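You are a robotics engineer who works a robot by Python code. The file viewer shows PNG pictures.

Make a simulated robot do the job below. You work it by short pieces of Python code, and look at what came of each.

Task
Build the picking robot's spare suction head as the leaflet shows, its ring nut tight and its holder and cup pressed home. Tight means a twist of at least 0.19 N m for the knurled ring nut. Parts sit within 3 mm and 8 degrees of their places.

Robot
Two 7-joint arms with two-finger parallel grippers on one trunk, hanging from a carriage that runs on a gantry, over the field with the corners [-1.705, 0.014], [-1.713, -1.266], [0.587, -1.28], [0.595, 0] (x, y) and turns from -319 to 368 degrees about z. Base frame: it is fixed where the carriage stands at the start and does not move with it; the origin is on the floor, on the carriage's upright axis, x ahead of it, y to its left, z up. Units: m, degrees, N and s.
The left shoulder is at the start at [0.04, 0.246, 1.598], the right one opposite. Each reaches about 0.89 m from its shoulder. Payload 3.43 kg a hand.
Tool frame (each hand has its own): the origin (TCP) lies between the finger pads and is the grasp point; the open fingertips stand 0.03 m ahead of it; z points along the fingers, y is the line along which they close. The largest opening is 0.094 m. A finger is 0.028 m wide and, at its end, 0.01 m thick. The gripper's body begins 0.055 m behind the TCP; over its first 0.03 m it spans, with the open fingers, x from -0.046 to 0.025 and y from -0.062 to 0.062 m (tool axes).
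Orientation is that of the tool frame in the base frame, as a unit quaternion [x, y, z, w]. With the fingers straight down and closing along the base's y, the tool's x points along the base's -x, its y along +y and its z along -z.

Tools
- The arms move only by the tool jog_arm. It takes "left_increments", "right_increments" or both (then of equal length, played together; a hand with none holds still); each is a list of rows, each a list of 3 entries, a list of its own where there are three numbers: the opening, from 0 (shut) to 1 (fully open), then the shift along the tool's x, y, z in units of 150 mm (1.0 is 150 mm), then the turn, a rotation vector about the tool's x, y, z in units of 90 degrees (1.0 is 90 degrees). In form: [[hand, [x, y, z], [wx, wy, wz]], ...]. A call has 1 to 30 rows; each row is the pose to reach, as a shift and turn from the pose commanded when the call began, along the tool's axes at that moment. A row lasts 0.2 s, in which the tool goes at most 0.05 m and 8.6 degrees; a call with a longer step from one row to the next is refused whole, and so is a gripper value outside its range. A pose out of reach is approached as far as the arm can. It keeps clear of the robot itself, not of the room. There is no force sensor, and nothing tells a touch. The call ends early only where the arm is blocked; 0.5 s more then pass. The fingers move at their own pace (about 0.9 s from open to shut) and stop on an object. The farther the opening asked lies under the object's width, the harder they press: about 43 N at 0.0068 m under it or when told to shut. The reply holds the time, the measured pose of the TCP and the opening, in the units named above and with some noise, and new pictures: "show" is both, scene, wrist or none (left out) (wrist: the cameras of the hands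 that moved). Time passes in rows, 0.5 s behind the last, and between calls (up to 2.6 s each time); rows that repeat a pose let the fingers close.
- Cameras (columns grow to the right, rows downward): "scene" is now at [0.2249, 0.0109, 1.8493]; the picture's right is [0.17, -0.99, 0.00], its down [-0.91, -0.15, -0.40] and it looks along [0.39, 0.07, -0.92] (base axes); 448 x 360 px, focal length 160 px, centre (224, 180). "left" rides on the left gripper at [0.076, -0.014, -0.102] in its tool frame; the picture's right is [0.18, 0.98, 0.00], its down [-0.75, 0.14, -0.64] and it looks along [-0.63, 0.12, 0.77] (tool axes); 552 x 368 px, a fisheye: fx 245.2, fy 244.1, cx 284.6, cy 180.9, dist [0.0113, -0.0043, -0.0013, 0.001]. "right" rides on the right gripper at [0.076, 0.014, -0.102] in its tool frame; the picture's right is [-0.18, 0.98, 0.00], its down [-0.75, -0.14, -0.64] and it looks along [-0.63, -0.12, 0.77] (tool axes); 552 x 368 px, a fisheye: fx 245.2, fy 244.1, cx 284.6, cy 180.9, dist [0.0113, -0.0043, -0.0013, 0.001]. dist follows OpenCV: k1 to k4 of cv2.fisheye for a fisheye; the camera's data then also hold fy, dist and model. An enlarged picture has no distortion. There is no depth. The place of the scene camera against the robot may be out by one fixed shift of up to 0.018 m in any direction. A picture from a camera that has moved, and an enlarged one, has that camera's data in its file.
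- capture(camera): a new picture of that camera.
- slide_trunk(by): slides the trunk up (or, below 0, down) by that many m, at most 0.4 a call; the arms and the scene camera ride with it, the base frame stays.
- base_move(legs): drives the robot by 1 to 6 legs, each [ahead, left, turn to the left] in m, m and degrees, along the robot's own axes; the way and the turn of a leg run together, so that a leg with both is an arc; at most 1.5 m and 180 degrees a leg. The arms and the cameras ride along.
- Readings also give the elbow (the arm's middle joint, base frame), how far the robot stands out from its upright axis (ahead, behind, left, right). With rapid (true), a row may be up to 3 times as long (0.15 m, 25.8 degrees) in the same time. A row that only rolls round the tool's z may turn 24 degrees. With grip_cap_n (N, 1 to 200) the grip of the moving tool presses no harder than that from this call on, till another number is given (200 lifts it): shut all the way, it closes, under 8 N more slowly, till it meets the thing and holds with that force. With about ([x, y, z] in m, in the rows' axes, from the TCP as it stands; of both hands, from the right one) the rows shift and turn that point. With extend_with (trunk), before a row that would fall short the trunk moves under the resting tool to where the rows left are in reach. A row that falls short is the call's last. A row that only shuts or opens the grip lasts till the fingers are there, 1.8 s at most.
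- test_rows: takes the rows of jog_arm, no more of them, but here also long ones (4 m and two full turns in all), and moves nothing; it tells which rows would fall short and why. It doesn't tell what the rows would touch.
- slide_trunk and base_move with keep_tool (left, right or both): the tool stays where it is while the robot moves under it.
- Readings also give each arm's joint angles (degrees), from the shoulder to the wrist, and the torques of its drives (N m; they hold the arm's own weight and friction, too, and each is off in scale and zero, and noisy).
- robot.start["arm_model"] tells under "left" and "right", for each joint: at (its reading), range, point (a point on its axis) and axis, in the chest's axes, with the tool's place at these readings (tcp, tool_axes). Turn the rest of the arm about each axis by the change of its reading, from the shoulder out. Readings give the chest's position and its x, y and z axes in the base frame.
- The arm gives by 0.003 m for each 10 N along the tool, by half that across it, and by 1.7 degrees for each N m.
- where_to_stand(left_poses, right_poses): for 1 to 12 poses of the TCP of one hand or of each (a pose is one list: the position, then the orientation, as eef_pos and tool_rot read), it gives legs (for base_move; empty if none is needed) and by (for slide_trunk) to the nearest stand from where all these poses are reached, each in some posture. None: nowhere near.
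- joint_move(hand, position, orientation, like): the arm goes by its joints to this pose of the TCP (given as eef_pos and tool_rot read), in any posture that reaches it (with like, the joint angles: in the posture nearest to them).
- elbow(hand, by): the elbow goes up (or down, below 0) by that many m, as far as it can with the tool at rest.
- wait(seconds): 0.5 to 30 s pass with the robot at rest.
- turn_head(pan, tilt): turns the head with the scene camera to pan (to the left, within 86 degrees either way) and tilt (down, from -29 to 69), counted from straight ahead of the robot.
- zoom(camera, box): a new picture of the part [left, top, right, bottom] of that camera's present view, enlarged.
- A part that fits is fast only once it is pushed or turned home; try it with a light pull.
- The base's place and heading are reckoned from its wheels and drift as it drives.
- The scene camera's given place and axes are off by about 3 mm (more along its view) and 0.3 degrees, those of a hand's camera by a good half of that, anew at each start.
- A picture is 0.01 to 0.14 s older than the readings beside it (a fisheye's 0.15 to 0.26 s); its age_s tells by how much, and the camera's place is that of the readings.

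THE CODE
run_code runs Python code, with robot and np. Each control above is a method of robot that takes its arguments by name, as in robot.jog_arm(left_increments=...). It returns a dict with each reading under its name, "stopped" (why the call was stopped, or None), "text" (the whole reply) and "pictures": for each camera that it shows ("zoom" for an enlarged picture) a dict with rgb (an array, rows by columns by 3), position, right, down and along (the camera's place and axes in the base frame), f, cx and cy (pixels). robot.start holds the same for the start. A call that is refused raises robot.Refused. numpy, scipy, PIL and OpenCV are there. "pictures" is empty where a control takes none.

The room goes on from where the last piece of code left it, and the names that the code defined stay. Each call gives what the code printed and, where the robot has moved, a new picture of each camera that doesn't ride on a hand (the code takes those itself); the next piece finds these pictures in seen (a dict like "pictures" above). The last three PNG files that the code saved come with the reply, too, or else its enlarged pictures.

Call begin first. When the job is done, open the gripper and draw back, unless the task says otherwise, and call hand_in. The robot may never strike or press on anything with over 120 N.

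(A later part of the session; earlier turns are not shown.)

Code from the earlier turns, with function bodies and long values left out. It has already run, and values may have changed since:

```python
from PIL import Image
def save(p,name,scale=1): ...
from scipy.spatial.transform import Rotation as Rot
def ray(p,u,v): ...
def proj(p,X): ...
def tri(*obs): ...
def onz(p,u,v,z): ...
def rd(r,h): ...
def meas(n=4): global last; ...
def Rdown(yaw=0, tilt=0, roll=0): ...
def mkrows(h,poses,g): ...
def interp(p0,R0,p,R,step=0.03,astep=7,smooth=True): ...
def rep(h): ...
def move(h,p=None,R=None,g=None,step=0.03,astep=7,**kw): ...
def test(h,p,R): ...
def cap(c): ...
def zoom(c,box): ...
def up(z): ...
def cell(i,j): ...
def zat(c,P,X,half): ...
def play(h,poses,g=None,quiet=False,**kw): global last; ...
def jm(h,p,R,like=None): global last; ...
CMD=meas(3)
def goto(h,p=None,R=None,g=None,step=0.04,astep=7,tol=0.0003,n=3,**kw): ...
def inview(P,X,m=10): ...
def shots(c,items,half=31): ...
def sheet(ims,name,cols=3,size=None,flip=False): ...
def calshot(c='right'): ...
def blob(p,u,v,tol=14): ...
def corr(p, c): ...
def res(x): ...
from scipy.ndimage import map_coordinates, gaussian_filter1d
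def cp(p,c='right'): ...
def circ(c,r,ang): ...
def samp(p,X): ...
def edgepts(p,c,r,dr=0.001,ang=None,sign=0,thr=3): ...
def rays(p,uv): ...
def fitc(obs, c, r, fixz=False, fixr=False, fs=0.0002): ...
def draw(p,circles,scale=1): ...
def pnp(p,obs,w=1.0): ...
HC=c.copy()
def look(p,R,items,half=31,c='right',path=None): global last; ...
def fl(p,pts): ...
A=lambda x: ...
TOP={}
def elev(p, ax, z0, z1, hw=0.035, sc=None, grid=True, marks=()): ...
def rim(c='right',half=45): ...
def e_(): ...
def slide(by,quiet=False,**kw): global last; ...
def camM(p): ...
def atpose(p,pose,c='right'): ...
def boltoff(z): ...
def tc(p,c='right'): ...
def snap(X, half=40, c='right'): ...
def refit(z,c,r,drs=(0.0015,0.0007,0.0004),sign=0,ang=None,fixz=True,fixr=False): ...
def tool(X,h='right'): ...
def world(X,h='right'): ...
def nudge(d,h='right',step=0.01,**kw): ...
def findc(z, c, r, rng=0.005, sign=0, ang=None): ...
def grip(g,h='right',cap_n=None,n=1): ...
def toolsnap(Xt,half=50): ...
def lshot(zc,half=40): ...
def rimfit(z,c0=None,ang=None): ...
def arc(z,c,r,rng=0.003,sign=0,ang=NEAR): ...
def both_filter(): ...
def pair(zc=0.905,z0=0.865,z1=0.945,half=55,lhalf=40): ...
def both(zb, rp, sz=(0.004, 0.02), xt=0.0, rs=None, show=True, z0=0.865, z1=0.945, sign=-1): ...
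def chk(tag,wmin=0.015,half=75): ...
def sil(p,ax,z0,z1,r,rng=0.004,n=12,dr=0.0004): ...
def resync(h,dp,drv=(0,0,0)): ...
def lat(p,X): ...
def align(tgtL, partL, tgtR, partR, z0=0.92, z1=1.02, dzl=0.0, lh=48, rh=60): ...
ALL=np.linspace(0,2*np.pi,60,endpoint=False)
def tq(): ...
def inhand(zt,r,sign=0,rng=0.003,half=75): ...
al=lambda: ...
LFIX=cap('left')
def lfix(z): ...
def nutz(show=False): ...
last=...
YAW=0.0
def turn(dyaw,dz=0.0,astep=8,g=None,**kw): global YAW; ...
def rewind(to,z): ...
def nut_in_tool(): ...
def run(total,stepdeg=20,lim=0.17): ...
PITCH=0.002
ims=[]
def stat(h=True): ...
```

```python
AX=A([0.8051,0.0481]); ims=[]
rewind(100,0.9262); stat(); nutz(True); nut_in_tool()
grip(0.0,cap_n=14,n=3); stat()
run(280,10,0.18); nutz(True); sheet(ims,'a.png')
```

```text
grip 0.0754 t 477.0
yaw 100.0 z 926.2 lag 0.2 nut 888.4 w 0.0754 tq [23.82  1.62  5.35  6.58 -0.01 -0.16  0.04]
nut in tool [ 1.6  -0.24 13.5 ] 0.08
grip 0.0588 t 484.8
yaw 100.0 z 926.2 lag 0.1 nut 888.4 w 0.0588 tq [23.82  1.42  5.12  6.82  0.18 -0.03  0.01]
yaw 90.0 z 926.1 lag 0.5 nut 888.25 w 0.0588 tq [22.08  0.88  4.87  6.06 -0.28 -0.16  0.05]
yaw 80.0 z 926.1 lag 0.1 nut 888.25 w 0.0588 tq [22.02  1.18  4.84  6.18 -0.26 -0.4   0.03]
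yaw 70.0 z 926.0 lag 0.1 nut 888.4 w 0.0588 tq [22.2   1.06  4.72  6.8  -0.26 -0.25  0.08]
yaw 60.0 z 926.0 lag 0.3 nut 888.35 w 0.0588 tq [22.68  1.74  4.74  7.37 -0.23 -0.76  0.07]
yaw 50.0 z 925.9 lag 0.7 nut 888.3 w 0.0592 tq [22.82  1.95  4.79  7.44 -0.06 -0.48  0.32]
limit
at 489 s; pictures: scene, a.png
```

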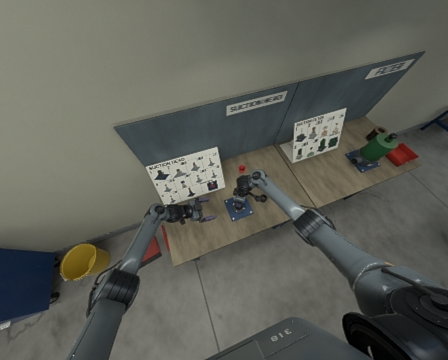

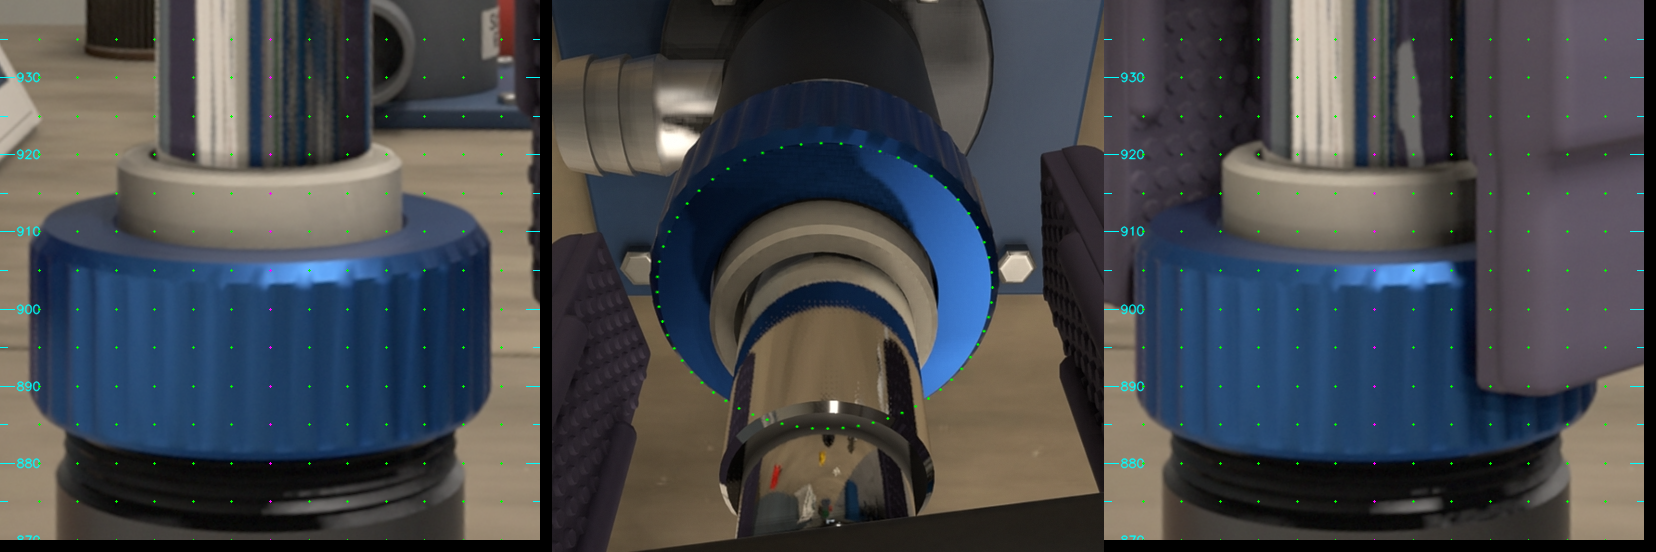

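```python
def knurl():
    zl=lfix(zat('left',LFIX,[HC[0],HC[1],0.905],36)); o=A(zl['position']); a0=np.arctan2(o[1]-HC[1],o[0]-HC[0])
    an=a0+np.radians(np.arange(-50,15,0.1)); X=np.stack([circ([HC[0],HC[1]+0.0014,z],0.0298,an) for z in np.linspace(0.895,0.906,12)])
    I=samp(zl,X).mean((0,2)); return I-gaussian_filter1d(I,40)
def shift(a,b):
    s=[np.dot(a[60:-60],np.roll(b,k)[60:-60]) for k in range(-45,46)]; return (np.argmax(s)-45)*0.1
def t7(n=4):
    global last
    v=[]
    for i in range(n): last=robot.wait(seconds=0.5); v.append(last['right_joint torques'][6])
    return np.round(v,2)
k0=knurl(); print(t7())
for i in range(4):
    turn(-2,0,astep=1); t=t7(3); k1=knurl(); print(YAW,t,'nut turned',shift(k0,k1),last['right_grip_width']); k0=k1
    if t.mean()>0.40: break
save(toolsnap([0,0,0.02],75),'a.png')
```

```text
[0.3  0.29 0.29 0.29]
48.0 [0.36 0.35 0.33] nut turned 2.6 0.0592
46.0 [0.37 0.34 0.36] nut turned -0.8 0.059
44.0 [0.32 0.33 0.32] nut turned 0.5 0.0594
42.0 [0.31 0.31 0.31] nut turned 0.5 0.0595
at 499 s; pictures: scene, a.png
```

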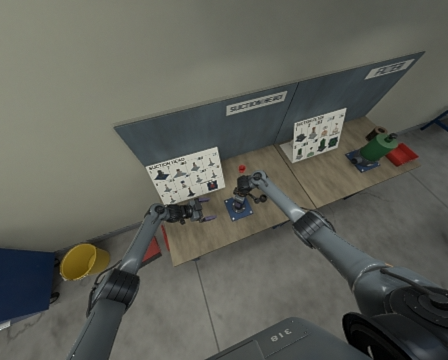

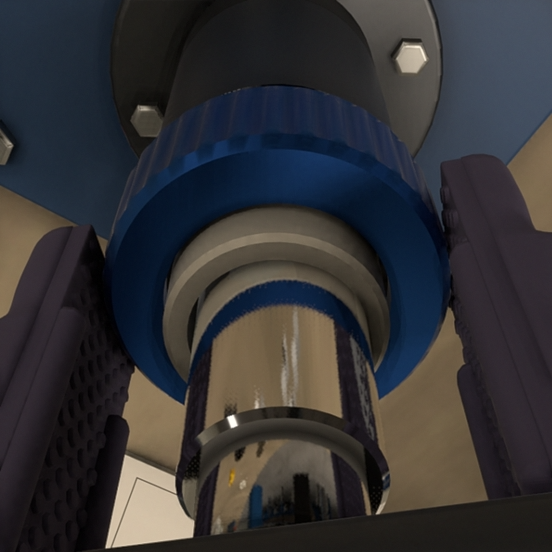

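```python
grip(0.0,cap_n=21,n=3); print(t7(2)); k0=knurl()
for i in range(4):
    turn(-1.5,0,astep=0.75); t=t7(3); k1=knurl(); print(YAW,t,'nut turned',shift(k0,k1),last['right_grip_width'],nutz()); k0=k1
    if t.mean()>0.44: break
grip(0.8,n=2); print('free',t7(3)); k1=knurl(); print('on release',shift(k0,k1),nutz())
ims=[]; nutz(True); ims.append(toolsnap([0,0,0.02],75)); sheet(ims,'a.png')
```

```text
grip 0.0595 t 499.7
[0.2  0.22]
40.5 [0.37 0.36 0.38] nut turned 0.1 0.0594 888.15
39.0 [0.35 0.32 0.33] nut turned 0.0 0.0595 888.2
37.5 [0.27 0.27 0.25] nut turned 1.1 0.0595 888.3
36.0 [0.25 0.25 0.22] nut turned -1.0 0.0594 888.15
grip 0.0752 t 510.1
free [ 0.02 -0.01  0.01]
on release 0.4 888.2
at 512 s; pictures: scene, a.png
```

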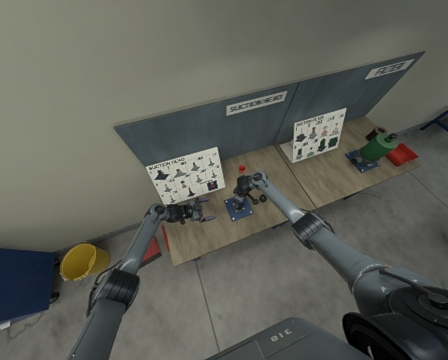

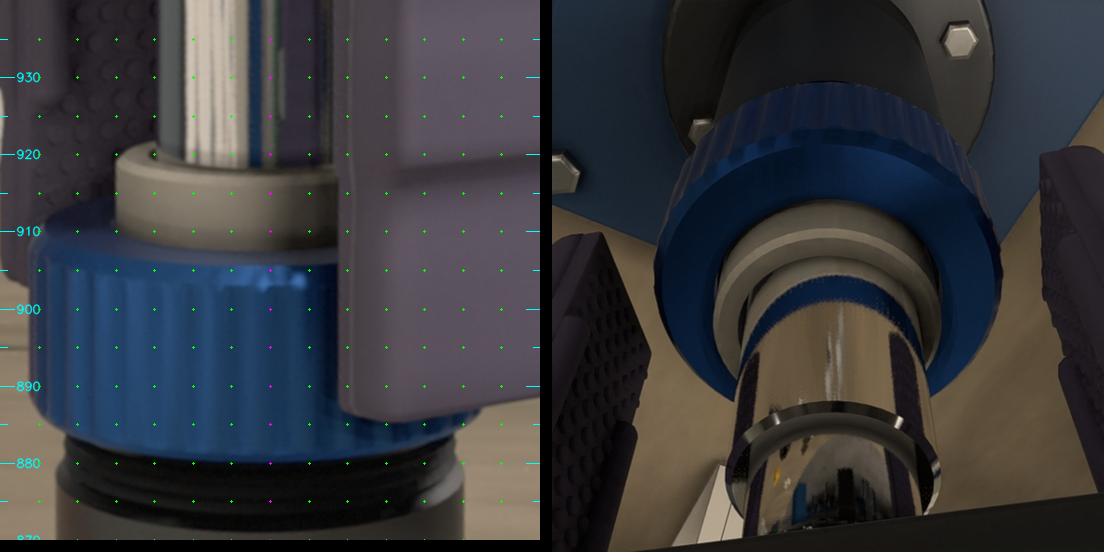

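```python
turn(92-YAW,0,astep=12); last=robot.wait(seconds=0.6)
def knurl():
    zl=lfix(zat('left',LFIX,[HC[0],HC[1],0.905],36)); o=A(zl['position']); a0=np.arctan2(o[1]-HC[1],o[0]-HC[0])
    an=a0+np.radians(np.arange(-35,35,0.1)); X=np.stack([circ([HC[0],HC[1]+0.0014,z],0.0298,an) for z in np.linspace(0.892,0.906,14)])
    I=np.log(samp(zl,X).mean((0,2))+5); return I-gaussian_filter1d(I,40)
kA=knurl(); print('free',t7(2))
grip(0.0,cap_n=28,n=3); print(t7(2),shift(kA,knurl()))
for i in range(8):
    turn(-1.0,0,astep=0.5); t=t7(2); print(YAW,t,'nut turned',shift(kA,knurl()),last['right_grip_width'])
    if t.mean()>0.42: break
grip(0.8,n=2); print('free',t7(2),'nut turned',shift(kA,knurl()),nutz())
ims=[]; nutz(True); ims.append(toolsnap([0,0,0.02],75)); sheet(ims,'a.png')
```

```text
free [0.02 0.01]
grip 0.0593 t 516.1
[0.01 0.02] 0.0
91.0 [0.26 0.26] nut turned -0.1 0.0593
90.0 [0.57 0.55] nut turned -0.1 0.0591
grip 0.0753 t 521.1
free [0.   0.02] nut turned -0.1 888.2
at 522 s; pictures: scene, a.png
```

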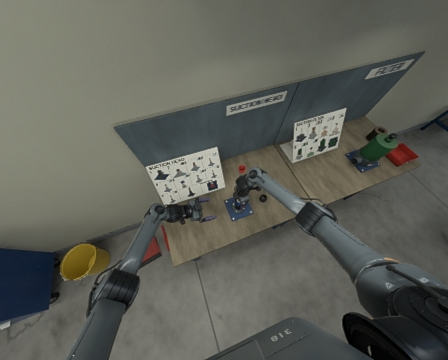

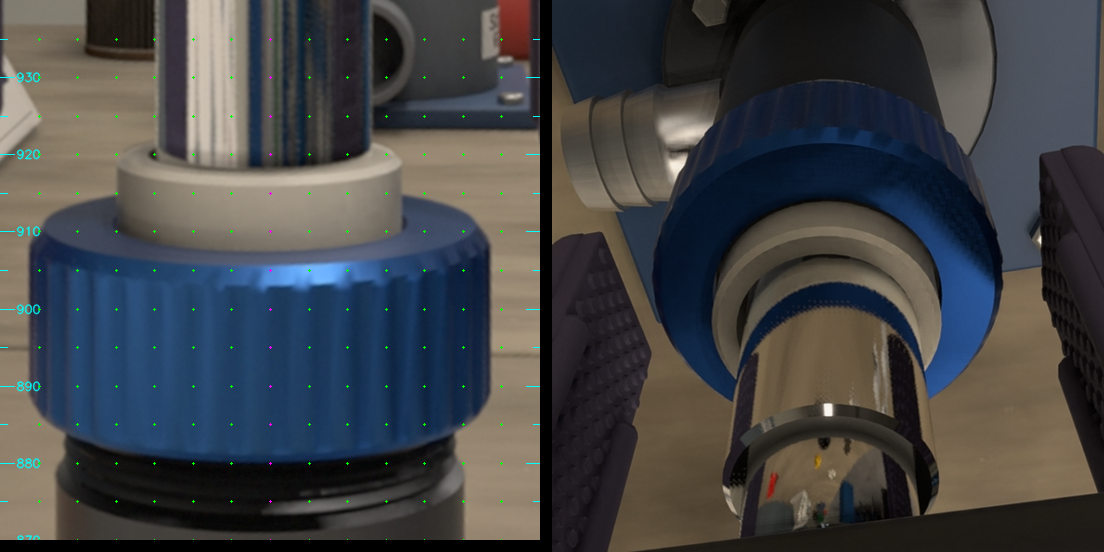

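```python
turn(-YAW,0,astep=12); nudge([0,0,0.095],step=0.015); rep('right')
BT=TOP['boot'][0].copy()
move('right',[0.92,0.04,1.02],Rdown(0),step=0.03); move('right',[BT[0],BT[1],0.98],Rdown(0),step=0.03)
slide(-0.055,keep_tool='left'); slide(-0.055); print(last['left_eef_pos'],last['left_joint angles'])
print(test('right',[BT[0],BT[1],0.82],Rdown(0)))
move('right',[BT[0],BT[1],0.868],Rdown(0),step=0.02,g=0.75); last=robot.wait(seconds=0.8)
z=snap(BT,55); c,r_,e=findc(z,BT,0.0146,rng=0.006); print(c,r_,e,tool(c)*1000)
Image.fromarray(draw(z,[(c,r_)])).save('a.png')
```

```text
right t 526.2 pos [0.8066 0.0467 1.0216] err mm [ 1.5 -1.4  0.7] rot err [-0.1  0.2 -0. ] w 0.0753 q [19.5, -1.8, 12.0, 73.2, -68.5, -95.8, 56.5]
right t 527.5 pos [0.9203 0.041  1.019 ] err mm [ 0.3  1.  -1. ] rot err [-0.1  0.4  0.2] w 0.0753 q [20.6, 4.3, 24.3, 70.6, -71.7, -94.5, 46.3]
right t 528.6 pos [0.983  0.0384 0.9816] err mm [ 1.2 -0.9  1.6] rot err [-0.2  0.3  0. ] w 0.0753 q [20.5, 16.3, 15.4, 60.5, -62.5, -79.3, 40.6]
slide -0.055 t 530.0 R [0.9814, 0.0381, 0.9269] chest [0.5703, -0.4512, 1.4803] [20.2, 16.1, 15.5, 60.7, -61.6, -79.3, 39.7]
slide -0.055 t 531.3 R [0.9827, 0.0382, 0.8717] chest [0.57, -0.4491, 1.4241] [20.2, 16.0, 15.8, 60.9, -62.0, -79.6, 39.9]
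[0.6095, 0.0437, 0.9213] [33.4, 13.7, -44.9, 59.0, -59.1, -1.1, 6.7]
every row is in reach
right t 532.0 pos [0.9825 0.0389 0.8691] err mm [ 0.7 -0.4  1.1] rot err [-0.2  0.3  0. ] w 0.0699 q [20.3, 16.3, 15.0, 60.2, -61.1, -78.9, 39.5]
[0.9808 0.0393 0.8206] 0.014836364224730916 2.6717668139703173e-05 [-0.0455  0.9427 47.4275]
at 533 s; pictures: scene, a.png
```

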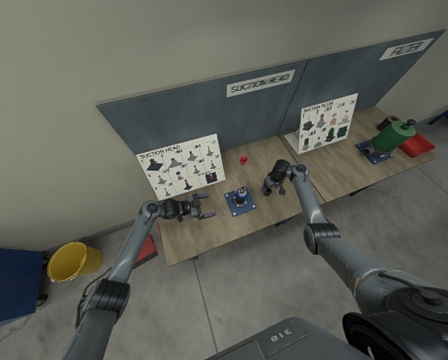

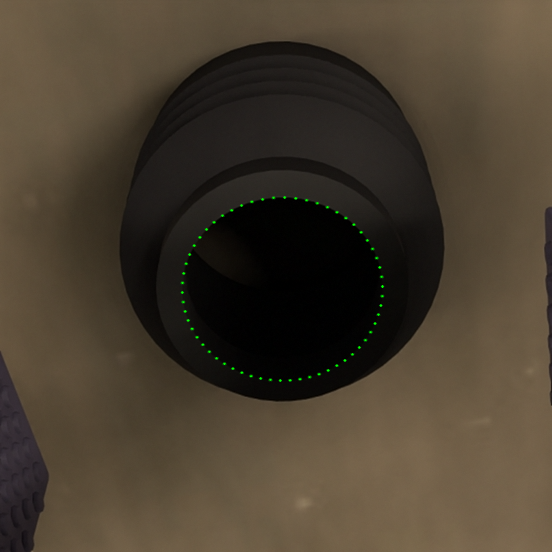

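```python
move('right',[c[0],c[1],0.819],Rdown(0),step=0.008); last=robot.wait(seconds=0.8)
z=snap(c,70); c,r_,e=findc(z,c,0.0147,rng=0.005); print(c,r_,e,tool(c)*1000)
ims=[draw(z,[(c,r_)])]
grip(0.0,cap_n=22,n=3); inhand(-0.002,0.0147)
nudge([0,0,0.005],step=0.002); inhand(-0.002,0.0147)
last=robot.wait(seconds=2); nudge([0,0,0.01],step=0.004); inhand(-0.002,0.0147)
sheet(ims,'a.png',cols=2)
```

```text
right t 534.7 pos [0.9816 0.0389 0.8211] err mm [ 0.8 -0.4  2.1] rot err [-0.2  0.3 -0.1] w 0.0699 q [20.9, 19.2, 5.3, 52.0, -49.2, -68.6, 33.9]
[0.9814 0.0396 0.8206] 0.014766175115497044 2.764303905622694e-05 [-0.2143 -0.5711 -1.5725]
grip 0.0475 t 537.6
  w 0.0475 in hand [ 0.01  0.47 -2.  ] 14.75 0.04
  w 0.0475 in hand [ 0.03  0.45 -2.  ] 14.74 0.04
  w 0.0475 in hand [ 0.02  0.45 -2.  ] 14.75 0.05
at 541 s; pictures: scene, a.png
```

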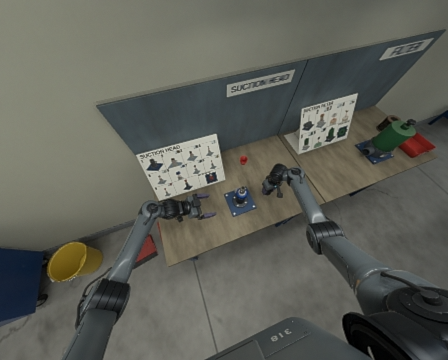

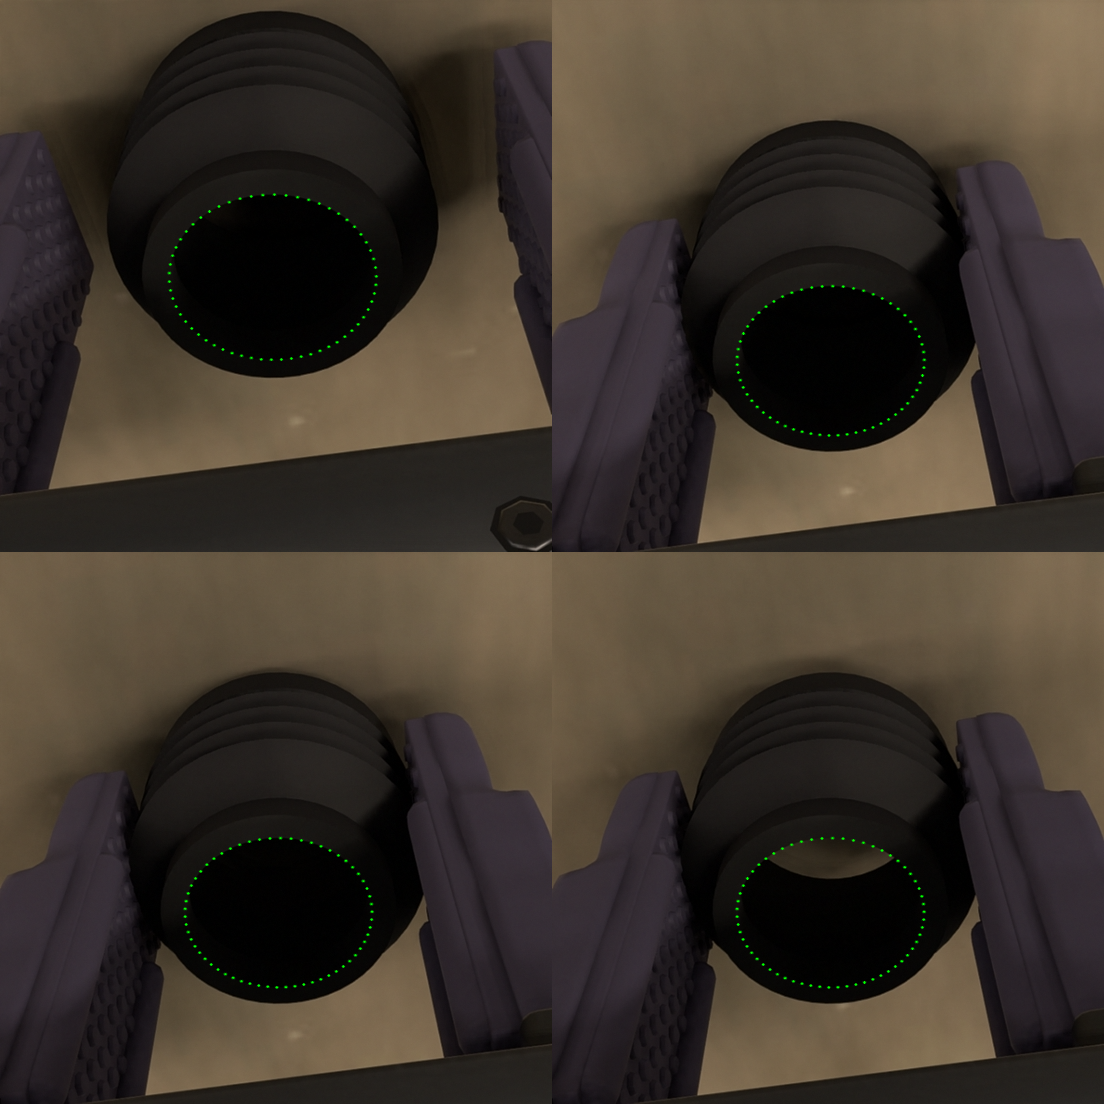

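```python
ims=[]
nudge([0,0,0.03],step=0.01)
slide(0.035); slide(0.035); slide(0.04,keep_tool='left'); inhand(-0.002,0.0147)
print(CMD['right'][0],test('right',[0.90,0.045,1.025],Rdown(0)))
move('right',[0.90,0.045,1.025],Rdown(0),step=0.015); inhand(-0.002,0.0147)
move('right',[0.805,0.0478,1.025],Rdown(0),step=0.015); inhand(-0.002,0.0147)
move('right',[0.805,0.0478,1.016],Rdown(0),step=0.003); last=robot.wait(seconds=0.8); print(last['left_eef_pos'])
al=lambda: align((0.894,0.905,0.0299),(0.0345,0.039,0.024),(0.9115,0.0285,0,np.radians(np.linspace(-150,-30,41))),(-0.002,0.01475,0,ALL),dzl=-0.001,z0=0.885,z1=1.015,lh=58,rh=85)
d=al()
```

```text
slide 0.035 t 543.5 R [0.9807, 0.037, 0.8995] chest [0.5697, -0.4504, 1.4595] [20.1, 16.5, 14.3, 60.1, -60.5, -78.2, 39.5]
slide 0.035 t 544.6 R [0.9799, 0.0391, 0.9343] chest [0.5699, -0.4504, 1.4922] [20.2, 16.5, 14.3, 60.0, -60.5, -78.3, 39.5]
slide 0.04 t 546.0 R [0.9818, 0.0384, 0.9751] chest [0.5695, -0.4505, 1.5303] [20.3, 16.3, 14.8, 60.3, -61.1, -78.8, 39.7]
  w 0.0475 in hand [ 0.05  0.47 -2.  ] 14.72 0.06
[0.9808 0.0393 0.974 ] every row is in reach
right t 547.9 pos [0.8999 0.0429 1.025 ] err mm [-0.1 -2.1  0. ] rot err [-0.1  0.2  0. ] w 0.0475 q [20.6, 1.9, 23.6, 72.5, -70.2, -96.6, 46.1]
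  w 0.0475 in hand [ 0.03  0.45 -2.  ] 14.75 0.04
right t 549.7 pos [0.8068 0.047  1.026 ] err mm [ 1.8 -0.8  1. ] rot err [-0.1  0.2 -0.1] w 0.0475 q [18.5, -3.0, 12.9, 75.5, -64.8, -97.3, 52.2]
  w 0.0475 in hand [ 0.04  0.45 -2.  ] 14.75 0.06
right t 550.5 pos [0.8049 0.0477 1.0186] err mm [-0.1 -0.1  2.6] rot err [-0.2  0.3 -0.1] w 0.0475 q [18.4, -1.5, 10.8, 74.2, -63.8, -95.1, 52.9]
[0.6089, 0.0442, 0.9911]
part-target mm [-0.02  0.95] | r 29.7 23.7 | right alone [-0.19  0.08] fit 0.07 0.03 | in tool [ 0.1  0.4 -2. ] | cmd [0.805  0.0478 1.016 ]
at 551 s; pictures: scene, a.png
```

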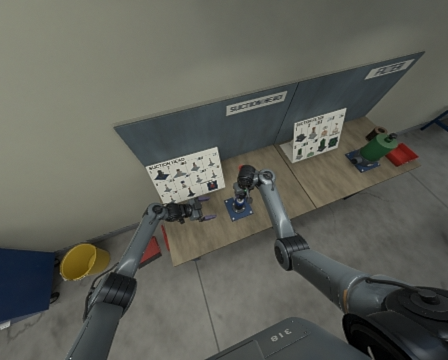

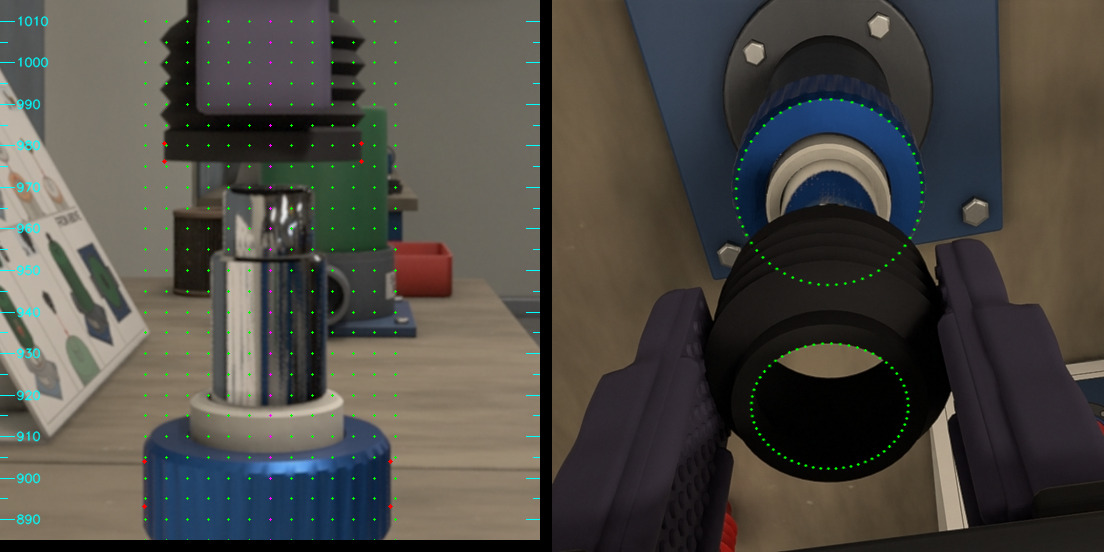

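```python
nudge([0,-0.0007,-0.03],step=0.004); last=robot.wait(seconds=0.6)
al=lambda: align((0.894,0.905,0.0299),(0.0345,0.039,0.024),(0.9115,0.0285,0,np.radians(np.linspace(-150,-30,41))),(-0.002,0.01475,0,ALL),dzl=-0.001,z0=0.885,z1=0.995,lh=52,rh=85)
d=al()
nudge([-d[0]*0.5,-d[1]*0.5,-0.021],step=0.003); last=robot.wait(seconds=0.8); d=al(); print(tq())
```

```text
part-target mm [ 0.52 -0.82] | r 29.7 23.7 | right alone [ 0.36 -1.72] fit 0.05 0.05 | in tool [ 0.   0.4 -2. ] | cmd [0.805  0.0471 0.986 ]
part-target mm [ 0.01 -0.1 ] | r 29.7 23.7 | right alone [-0.11 -0.75] fit 0.06 0.03 | in tool [ 0.1  0.4 -2. ] | cmd [0.8047 0.0475 0.965 ]
[21.06  0.12  1.34  9.02  0.03 -0.01  0.02]
at 557 s; pictures: scene, a.png
```

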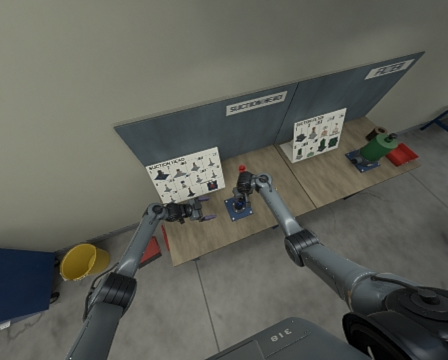

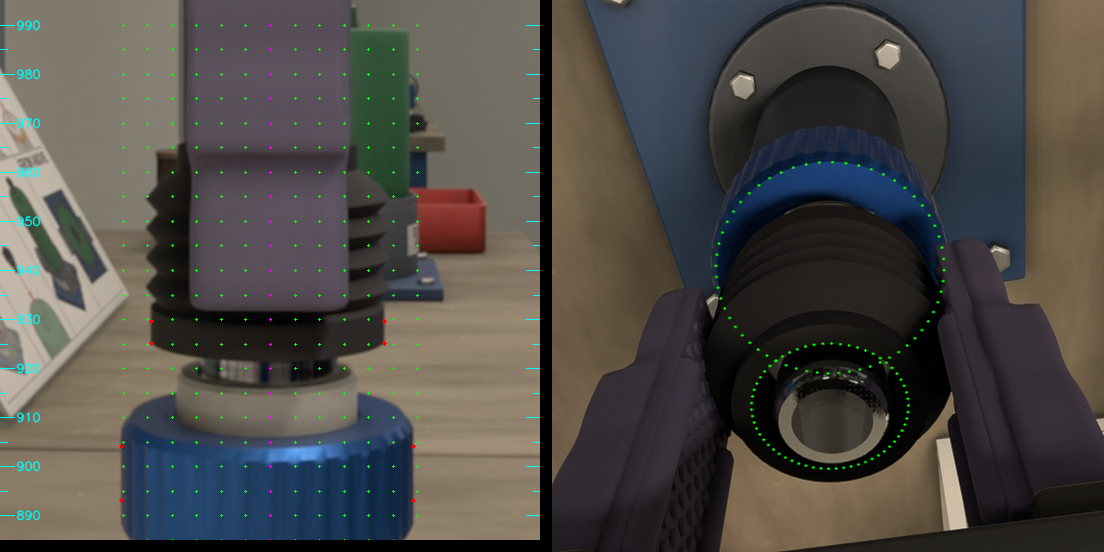

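```python
ims=[]
for dz in (-0.005,-0.004,-0.003,-0.002):
    nudge([0,0,dz],step=0.001); last=robot.wait(seconds=0.5); print(CMD['right'][0],rd(last,'right')[0],tq())
    if last['right_joint torques'][0]<17.5: break
ims+=pair(0.935,0.89,0.98,80,45)
sheet(ims,'a.png',cols=2)
```

```text
[0.8047 0.0475 0.96  ] [0.8062 0.0461 0.9609] [21.26  0.08  1.65  8.88  0.03 -0.01  0.03]
[0.8047 0.0475 0.956 ] [0.805  0.0469 0.9566] [21.1   0.29  1.71  9.    0.01 -0.03  0.  ]
[0.8047 0.0475 0.953 ] [0.8041 0.0472 0.9551] [21.44  0.07  1.64  8.97  0.03  0.01  0.02]
[0.8047 0.0475 0.951 ] [0.8049 0.0456 0.9539] [20.95  0.6   1.73  8.98  0.01 -0.04  0.02]
at 563 s; pictures: scene, a.png
```

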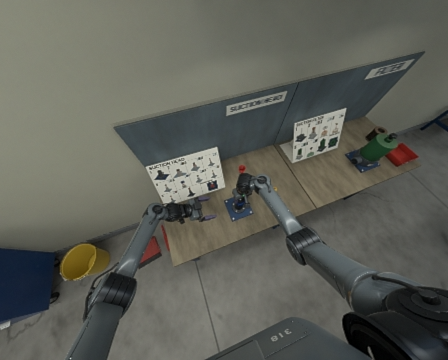

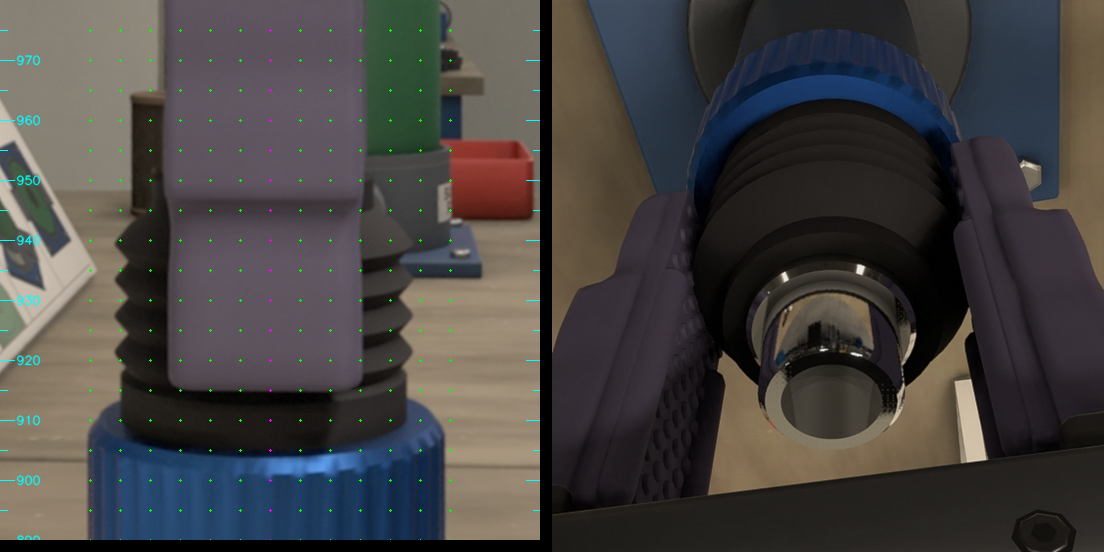

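```python
nudge([0,0,-0.001],step=0.001); last=robot.wait(seconds=0.5); print(tq())
grip(0.7,n=2); nudge([0,0,0.068],step=0.012); last=robot.wait(seconds=0.5)
ims=pair(0.935,0.88,0.99,60,50)
sheet(ims,'a.png',cols=2)
```

```text
[20.14  0.61  1.78  8.27  0.13  0.12  0.  ]
grip 0.0654 t 564.6
at 567 s; pictures: scene, a.png
```

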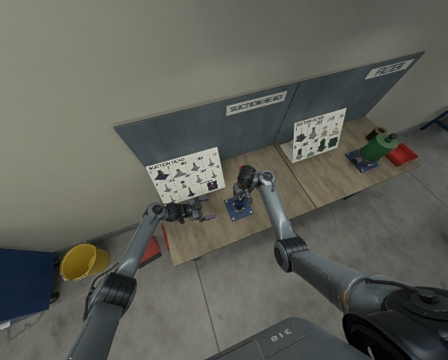

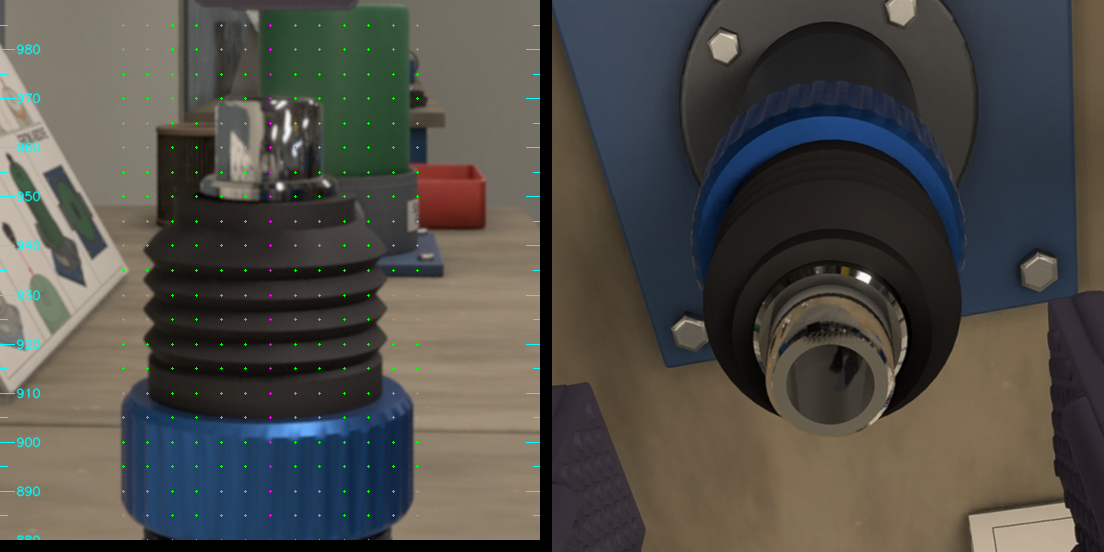

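```python
HO=TOP['holder'][0].copy()
move('right',[0.92,0.05,1.02],Rdown(0),step=0.03); move('right',[1.06,0.04,1.02],Rdown(0),step=0.03)
slide(-0.07,keep_tool='left'); slide(-0.075); print(last['left_eef_pos'],last['left_joint angles'])
print(test('right',[HO[0],HO[1],0.813],Rdown(0)))
move('right',[HO[0],HO[1],0.865],Rdown(0),step=0.02,g=0.6); last=robot.wait(seconds=0.8)
z=snap(HO,45); c,r_,e=findc(z,HO,0.0076,rng=0.006); print(c,r_,e,tool(c)*1000)
Image.fromarray(draw(z,[(c,r_)])).save('a.png')
```

```text
right t 568.0 pos [0.9207 0.0517 1.0184] err mm [ 0.7  1.7 -1.6] rot err [-0.2  0.3 -0.1] w 0.0654 q [21.7, 5.7, 21.6, 68.7, -67.5, -92.9, 44.3]
right t 569.4 pos [1.0622 0.0396 1.0204] err mm [ 2.2 -0.4  0.4] rot err [-0.2  0.3 -0.1] w 0.0654 q [25.0, 19.5, 26.6, 56.6, -66.1, -84.7, 32.7]
slide -0.07 t 571.0 R [1.0615, 0.0392, 0.9493] chest [0.5696, -0.4492, 1.4646] [25.0, 20.2, 25.4, 56.0, -67.0, -83.6, 34.2]
slide -0.075 t 572.5 R [1.0602, 0.039, 0.8756] chest [0.5699, -0.4506, 1.3884] [25.2, 20.0, 26.1, 56.4, -68.2, -84.3, 34.9]
[0.61, 0.0445, 0.9171] [33.1, 15.4, -43.1, 65.8, -61.3, -3.7, 11.5]
every row is in reach
right t 573.6 pos [1.0838 0.0702 0.8649] err mm [ 0.2 -1.2 -0.1] rot err [-0.2  0.3 -0.2] w 0.0562 q [32.0, 25.3, 15.8, 42.8, -54.8, -75.5, 25.6]
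[1.0825 0.0716 0.8158] 0.0076660777824844786 1.5112772270461407e-05 [-0.1579  1.0654 49.1623]
at 574 s; pictures: scene, a.png
```

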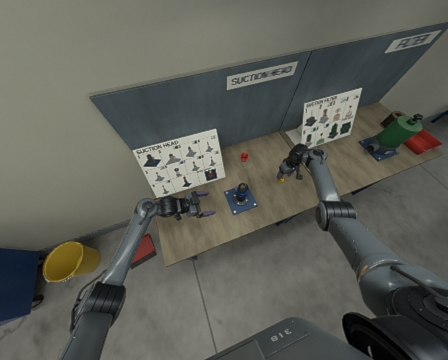

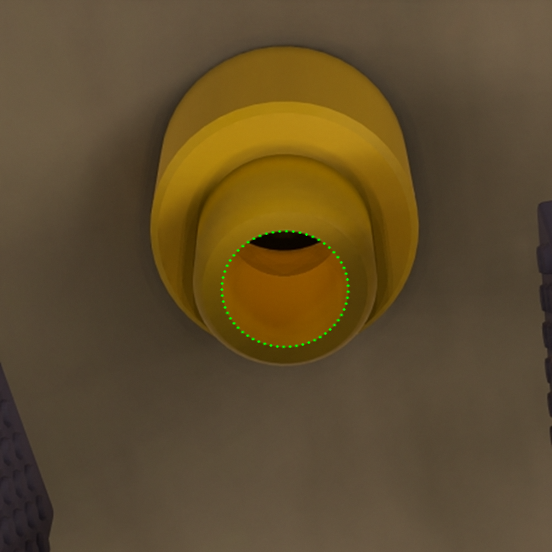

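```python
move('right',[c[0],c[1],0.814],Rdown(0),step=0.008); last=robot.wait(seconds=0.8)
z=snap(c,60); c,r_,e=findc(z,c,0.0076,rng=0.004); print(c,r_,e,tool(c)*1000)
ims=[draw(z,[(c,r_)])]
grip(0.0,cap_n=30,n=3); inhand(-0.002,0.0076,half=65)
nudge([0,0,0.005],step=0.002); inhand(-0.002,0.0076,half=65)
last=robot.wait(seconds=2); nudge([0,0,0.01],step=0.004); inhand(-0.002,0.0076,half=65)
sheet(ims,'a.png',cols=2)
```

```text
right t 576.3 pos [1.0812 0.0712 0.8141] err mm [-1.3 -0.4  0.1] rot err [-0.2  0.2 -0.1] w 0.0562 q [34.7, 25.8, 7.7, 31.1, -41.7, -65.1, 16.1]
[1.0822 0.0716 0.8158] 0.007708038783320463 1.328812532801248e-05 [-0.0124  0.2996 -1.8377]
grip 0.0325 t 579.0
  w 0.0325 in hand [-0.02  0.08 -2.  ] 7.71 0.02
  w 0.0325 in hand [-0.01  0.07 -2.  ] 7.71 0.03
  w 0.0325 in hand [-0.01  0.09 -2.  ] 7.72 0.02
at 583 s; pictures: scene, a.png
```

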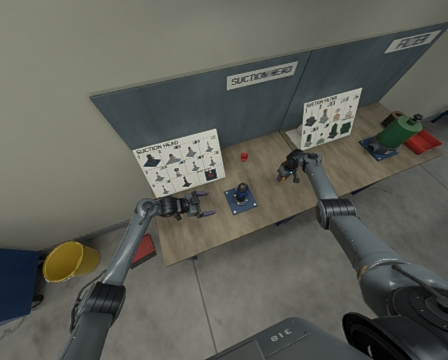

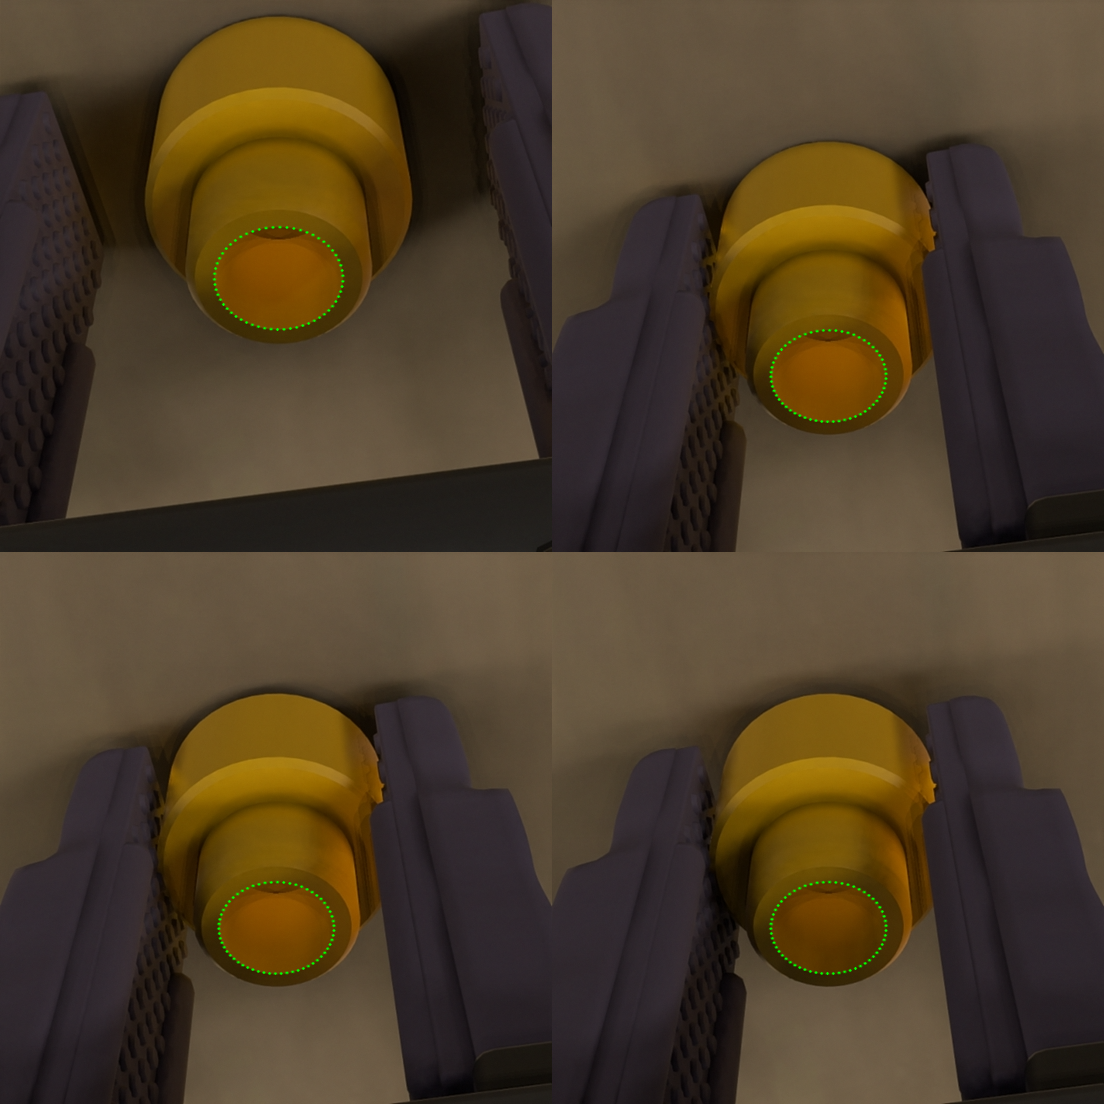

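```python
ims=[]
nudge([0,0,0.03],step=0.01)
slide(0.04); slide(0.04); slide(0.033,keep_tool='left'); slide(0.032,keep_tool='left'); inhand(-0.002,0.0076,half=65)
print(CMD['right'][0],test('right',[0.90,0.048,1.02],Rdown(0)))
move('right',[0.90,0.048,1.02],Rdown(0),step=0.015); inhand(-0.002,0.0076,half=65)
move('right',[0.805,0.0475,1.02],Rdown(0),step=0.015); inhand(-0.002,0.0076,half=65)
move('right',[0.805,0.0475,1.011],Rdown(0),step=0.003); last=robot.wait(seconds=0.8); print(last['left_eef_pos'])
al=lambda: align((0.957,0.966,0.0108),(0.018,0.031,0.0171),(0.954,0.0136,0,np.radians(np.linspace(-140,-40,41))),(-0.002,0.0077,0,ALL),dzl=-0.001,z0=0.93,z1=1.01,lh=36,rh=60)
d=al()
```

```text
slide 0.04 t 584.9 R [1.0847, 0.0685, 0.8998] chest [0.5702, -0.4496, 1.4263] [32.0, 25.5, 15.1, 42.1, -53.8, -74.5, 24.9]
slide 0.04 t 586.0 R [1.0856, 0.0702, 0.9398] chest [0.57, -0.4493, 1.4675] [32.1, 25.6, 14.8, 41.7, -53.4, -74.1, 24.6]
slide 0.033 t 587.1 R [1.0863, 0.0704, 0.9725] chest [0.5703, -0.4503, 1.5003] [32.2, 25.7, 14.9, 41.8, -54.1, -74.3, 25.1]
slide 0.032 t 588.4 R [1.0843, 0.0693, 1.0051] chest [0.5692, -0.4498, 1.5314] [32.2, 25.7, 14.8, 41.7, -54.0, -74.2, 25.1]
  w 0.0325 in hand [-0.01  0.08 -2.  ] 7.7 0.03
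[1.0825 0.0716 1.004 ] every row is in reach
right t 591.4 pos [0.9037 0.045  1.0204] err mm [ 3.7 -3.   0.4] rot err [-0.2  0.2 -0.1] w 0.0325 q [20.3, 2.6, 22.8, 72.3, -67.7, -95.8, 44.3]
  w 0.0325 in hand [-0.02  0.07 -2.  ] 7.7 0.02
right t 593.2 pos [0.8071 0.0463 1.0197] err mm [ 2.1 -1.2 -0.3] rot err [-0.2  0.2 -0.2] w 0.0325 q [18.0, -2.3, 11.6, 75.5, -62.1, -96.4, 50.7]
  w 0.0325 in hand [-0.02  0.08 -2.  ] 7.7 0.02
right t 594.4 pos [0.8074 0.0458 1.0115] err mm [ 2.4 -1.7  0.5] rot err [-0.3  0.2 -0.1] w 0.0325 q [18.2, -0.4, 9.5, 73.5, -63.2, -93.5, 53.2]
[0.6094, 0.0431, 0.9954]
part-target mm [ 2.6  -1.05] | r 11.1 17.5 | right alone [ 2.52 -1.59] fit 0.05 0.02 | in tool [-0.1  0.1 -2. ] | cmd [0.805  0.0475 1.011 ]
at 595 s; pictures: scene, a.png
```

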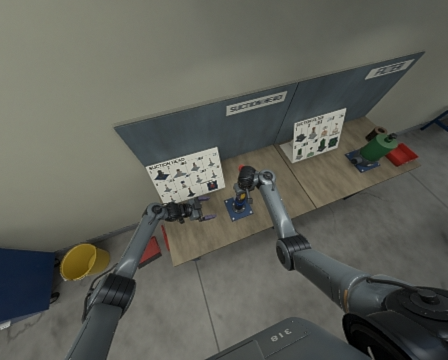

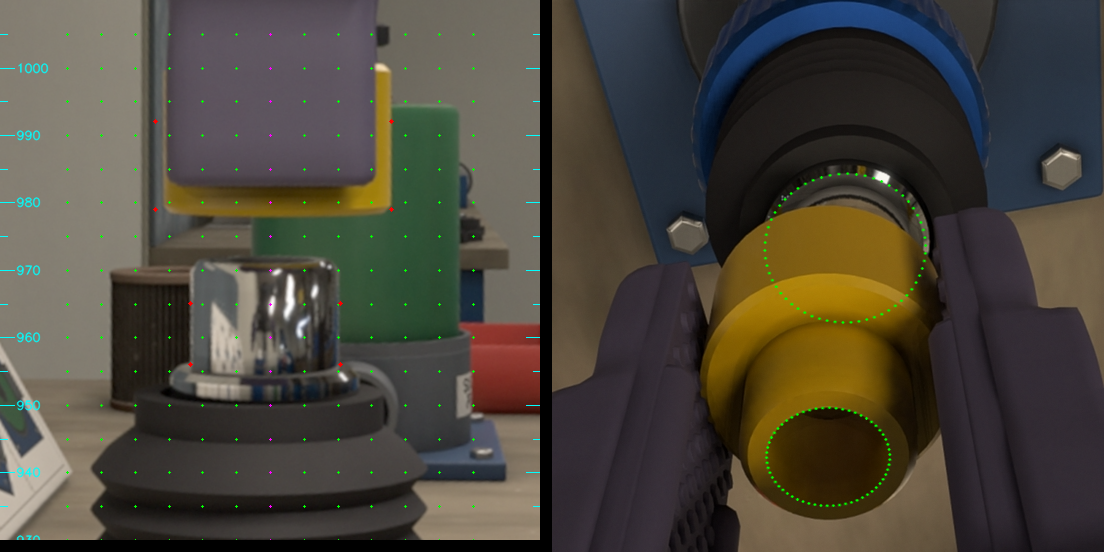

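```python
al=lambda: align((0.957,0.966,0.011),(0.027,0.031,0.0167),(0.955,0.0136,0,np.radians(np.linspace(-140,-40,41))),(-0.002,0.0077,0,ALL),dzl=0.0,z0=0.93,z1=1.01,lh=36,rh=60)
nudge([-0.0021,0.0014,-0.002],step=0.001); last=robot.wait(seconds=1); d=al()
if np.linalg.norm(d)>0.0005:
    nudge([-d[0]*0.5,-d[1]*0.5,-0.0015],step=0.001); last=robot.wait(seconds=1); d=al()
```

```text
part-target mm [ 0.52 -0.82] | r 11.1 17.1 | right alone [ 0.65 -0.32] fit 0.06 0.03 | in tool [-0.1  0.1 -2. ] | cmd [0.8029 0.0489 1.009 ]
part-target mm [-0.04 -0.05] | r 11.1 16.8 | right alone [0.14 0.86] fit 0.07 0.03 | in tool [-0.1  0.1 -2. ] | cmd [0.8026 0.0493 1.0075]
at 599 s; pictures: scene, a.png
```

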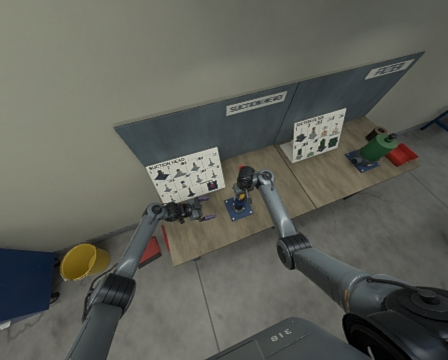

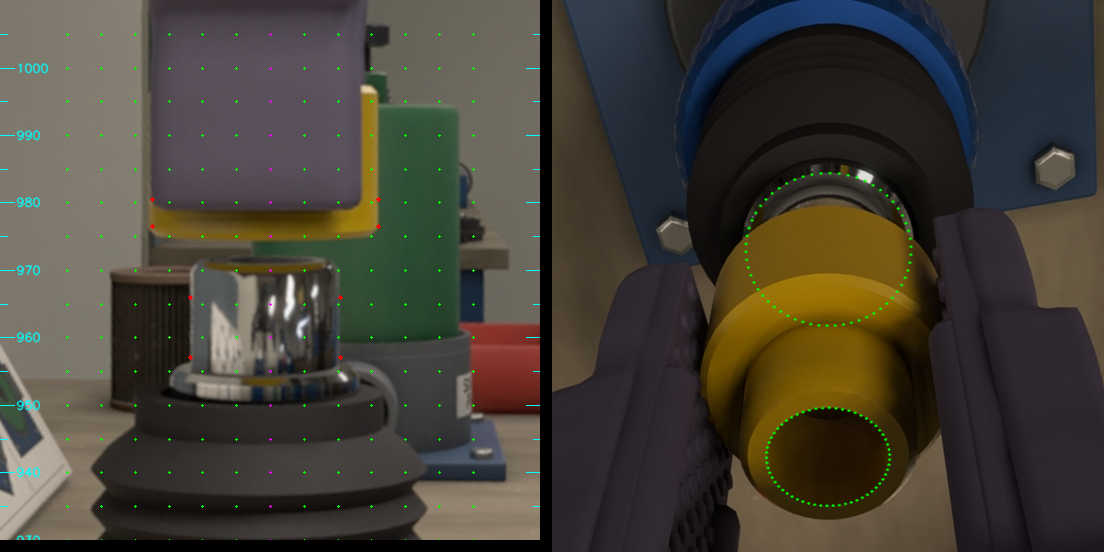

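```python
AM=robot.start['arm_model']['right']
def jac(q):
    R=Rot.identity(); t=np.zeros(3); ax=[];pt=[]
    for i in range(7):
        a=R.apply(AM['axis'][i]); p=R.apply(AM['point'][i])+t; ax.append(a); pt.append(p)
        Ri=Rot.from_rotvec(a/np.linalg.norm(a)*np.radians(q[i]-AM['at'][i])); R=Ri*R; t=Ri.apply(t-p)+p
    tcp=R.apply(AM['tcp'])+t
    return np.array([np.cross(a,tcp-p) for a,p in zip(ax,pt)]),tcp
def tavg(n=3):
    global last
    v=[]
    for i in range(n): last=robot.wait(seconds=0.5); v.append(last['right_joint torques'])
    return np.mean(v,0)
T0=tavg(4); print(T0,jac(last['right_joint angles']))
def force(t=None):
    t=tq() if t is None else t
    J,_=jac(last['right_joint angles']); w=1/A([1,0.8,0.5,0.5,0.15,0.15,1])
    return np.round(-np.linalg.lstsq(J*w[:,None],(t-T0)*w,rcond=None)[0],1)  # force on the tool, chest axes
LFIX=cap('left')
def colz(col,z0,z1,r,lats,half=36,show=False):
    # lowest and highest level of a colour on the outline of a part
    zl=lfix(zat('left',LFIX,[HC[0],HC[1],(z0+z1)/2],half)); o=A(zl['position']); a0=np.arctan2(o[1]-HC[1],o[0]-HC[0]); zz=np.arange(z0,z1,0.00005); out=[]
    for a in a0+np.radians(lats):
        X=np.stack([np.full(len(zz),HC[0]+r*np.cos(a)),np.full(len(zz),HC[1]+0.0006+r*np.sin(a)),zz],-1)
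        I=np.nan_to_num(samp(zl,X)); S_=I.sum(1)+12
        b=((I[:,0]+I[:,1])/2-I[:,2])/S_ if col=='y' else (I[:,0]-I[:,1])/S_
        j=np.nonzero(gaussian_filter1d(b,3)>(0.3 if col=='y' else 0.36))[0]
        if len(j): out.append(zz[j[0]])
    if show: ims.append(elev(zl,HC,z0,z1,hw=(z1-z0)/2))
    return round(float(np.median(out))*1000,2) if len(out)>2 else None
hz=lambda show=False: colz('y',0.93,1.01,0.0165,np.array([-70,-65,-60,60,62,65,68,70,75]),show=show)
ims=[]; print(hz(True))
for i in range(10):
    nudge([0,0,-0.002],step=0.001); t=tavg(1); F=force(t); print('cmd %.1f'%(CMD['right'][0][2]*1000),'holder',hz(i in (2,5)),'F',F,last['right_grip_width'])
    if F[2]>9: break
hz(True); inhand(-0.002,0.0076,half=65); sheet(ims,'a.png')
```

```text
[21.0475 -0.3775 -0.1825  9.045   0.03   -0.0125  0.0175] (array([[ 0.5246,  0.    ,  0.4627],
       [ 0.0067, -0.6443, -0.02  ],
       [ 0.0226, -0.2724,  0.0091],
       [ 0.2122, -0.0413,  0.319 ],
       [ 0.0572, -0.0406, -0.0002],
       [ 0.1101,  0.1549,  0.0001],
       [-0.0001, -0.    ,  0.    ]]), array([ 0.5027, -0.2251, -0.5246]))
976.1
cmd 1005.5 holder 974.25 F [-0.   0.2 -0. ] 0.0325
cmd 1003.5 holder 972.2 F [ 0.3 -0.1 -0.1] 0.0325
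cmd 1001.5 holder 969.42 F [-0.2  0.5  0.1] 0.0325
cmd 999.5 holder 967.15 F [ 0.1  0.3 -0.4] 0.0325
cmd 997.5 holder 965.4 F [-0.2  0.6  0.1] 0.0325
cmd 995.5 holder 963.8 F [-0.2  0.6  0. ] 0.0325
cmd 993.5 holder 961.7 F [-0.6  0.8  0.7] 0.0325
cmd 991.5 holder 959.6 F [0.2 1.2 0.3] 0.0325
cmd 989.5 holder 957.65 F [0.1 0.7 0. ] 0.0325
cmd 987.5 holder 956.5 F [0.6 1.1 2.4] 0.0325
  w 0.0325 in hand [-0.02  0.08 -2.  ] 7.69 0.02
at 613 s; pictures: scene, a.png
```

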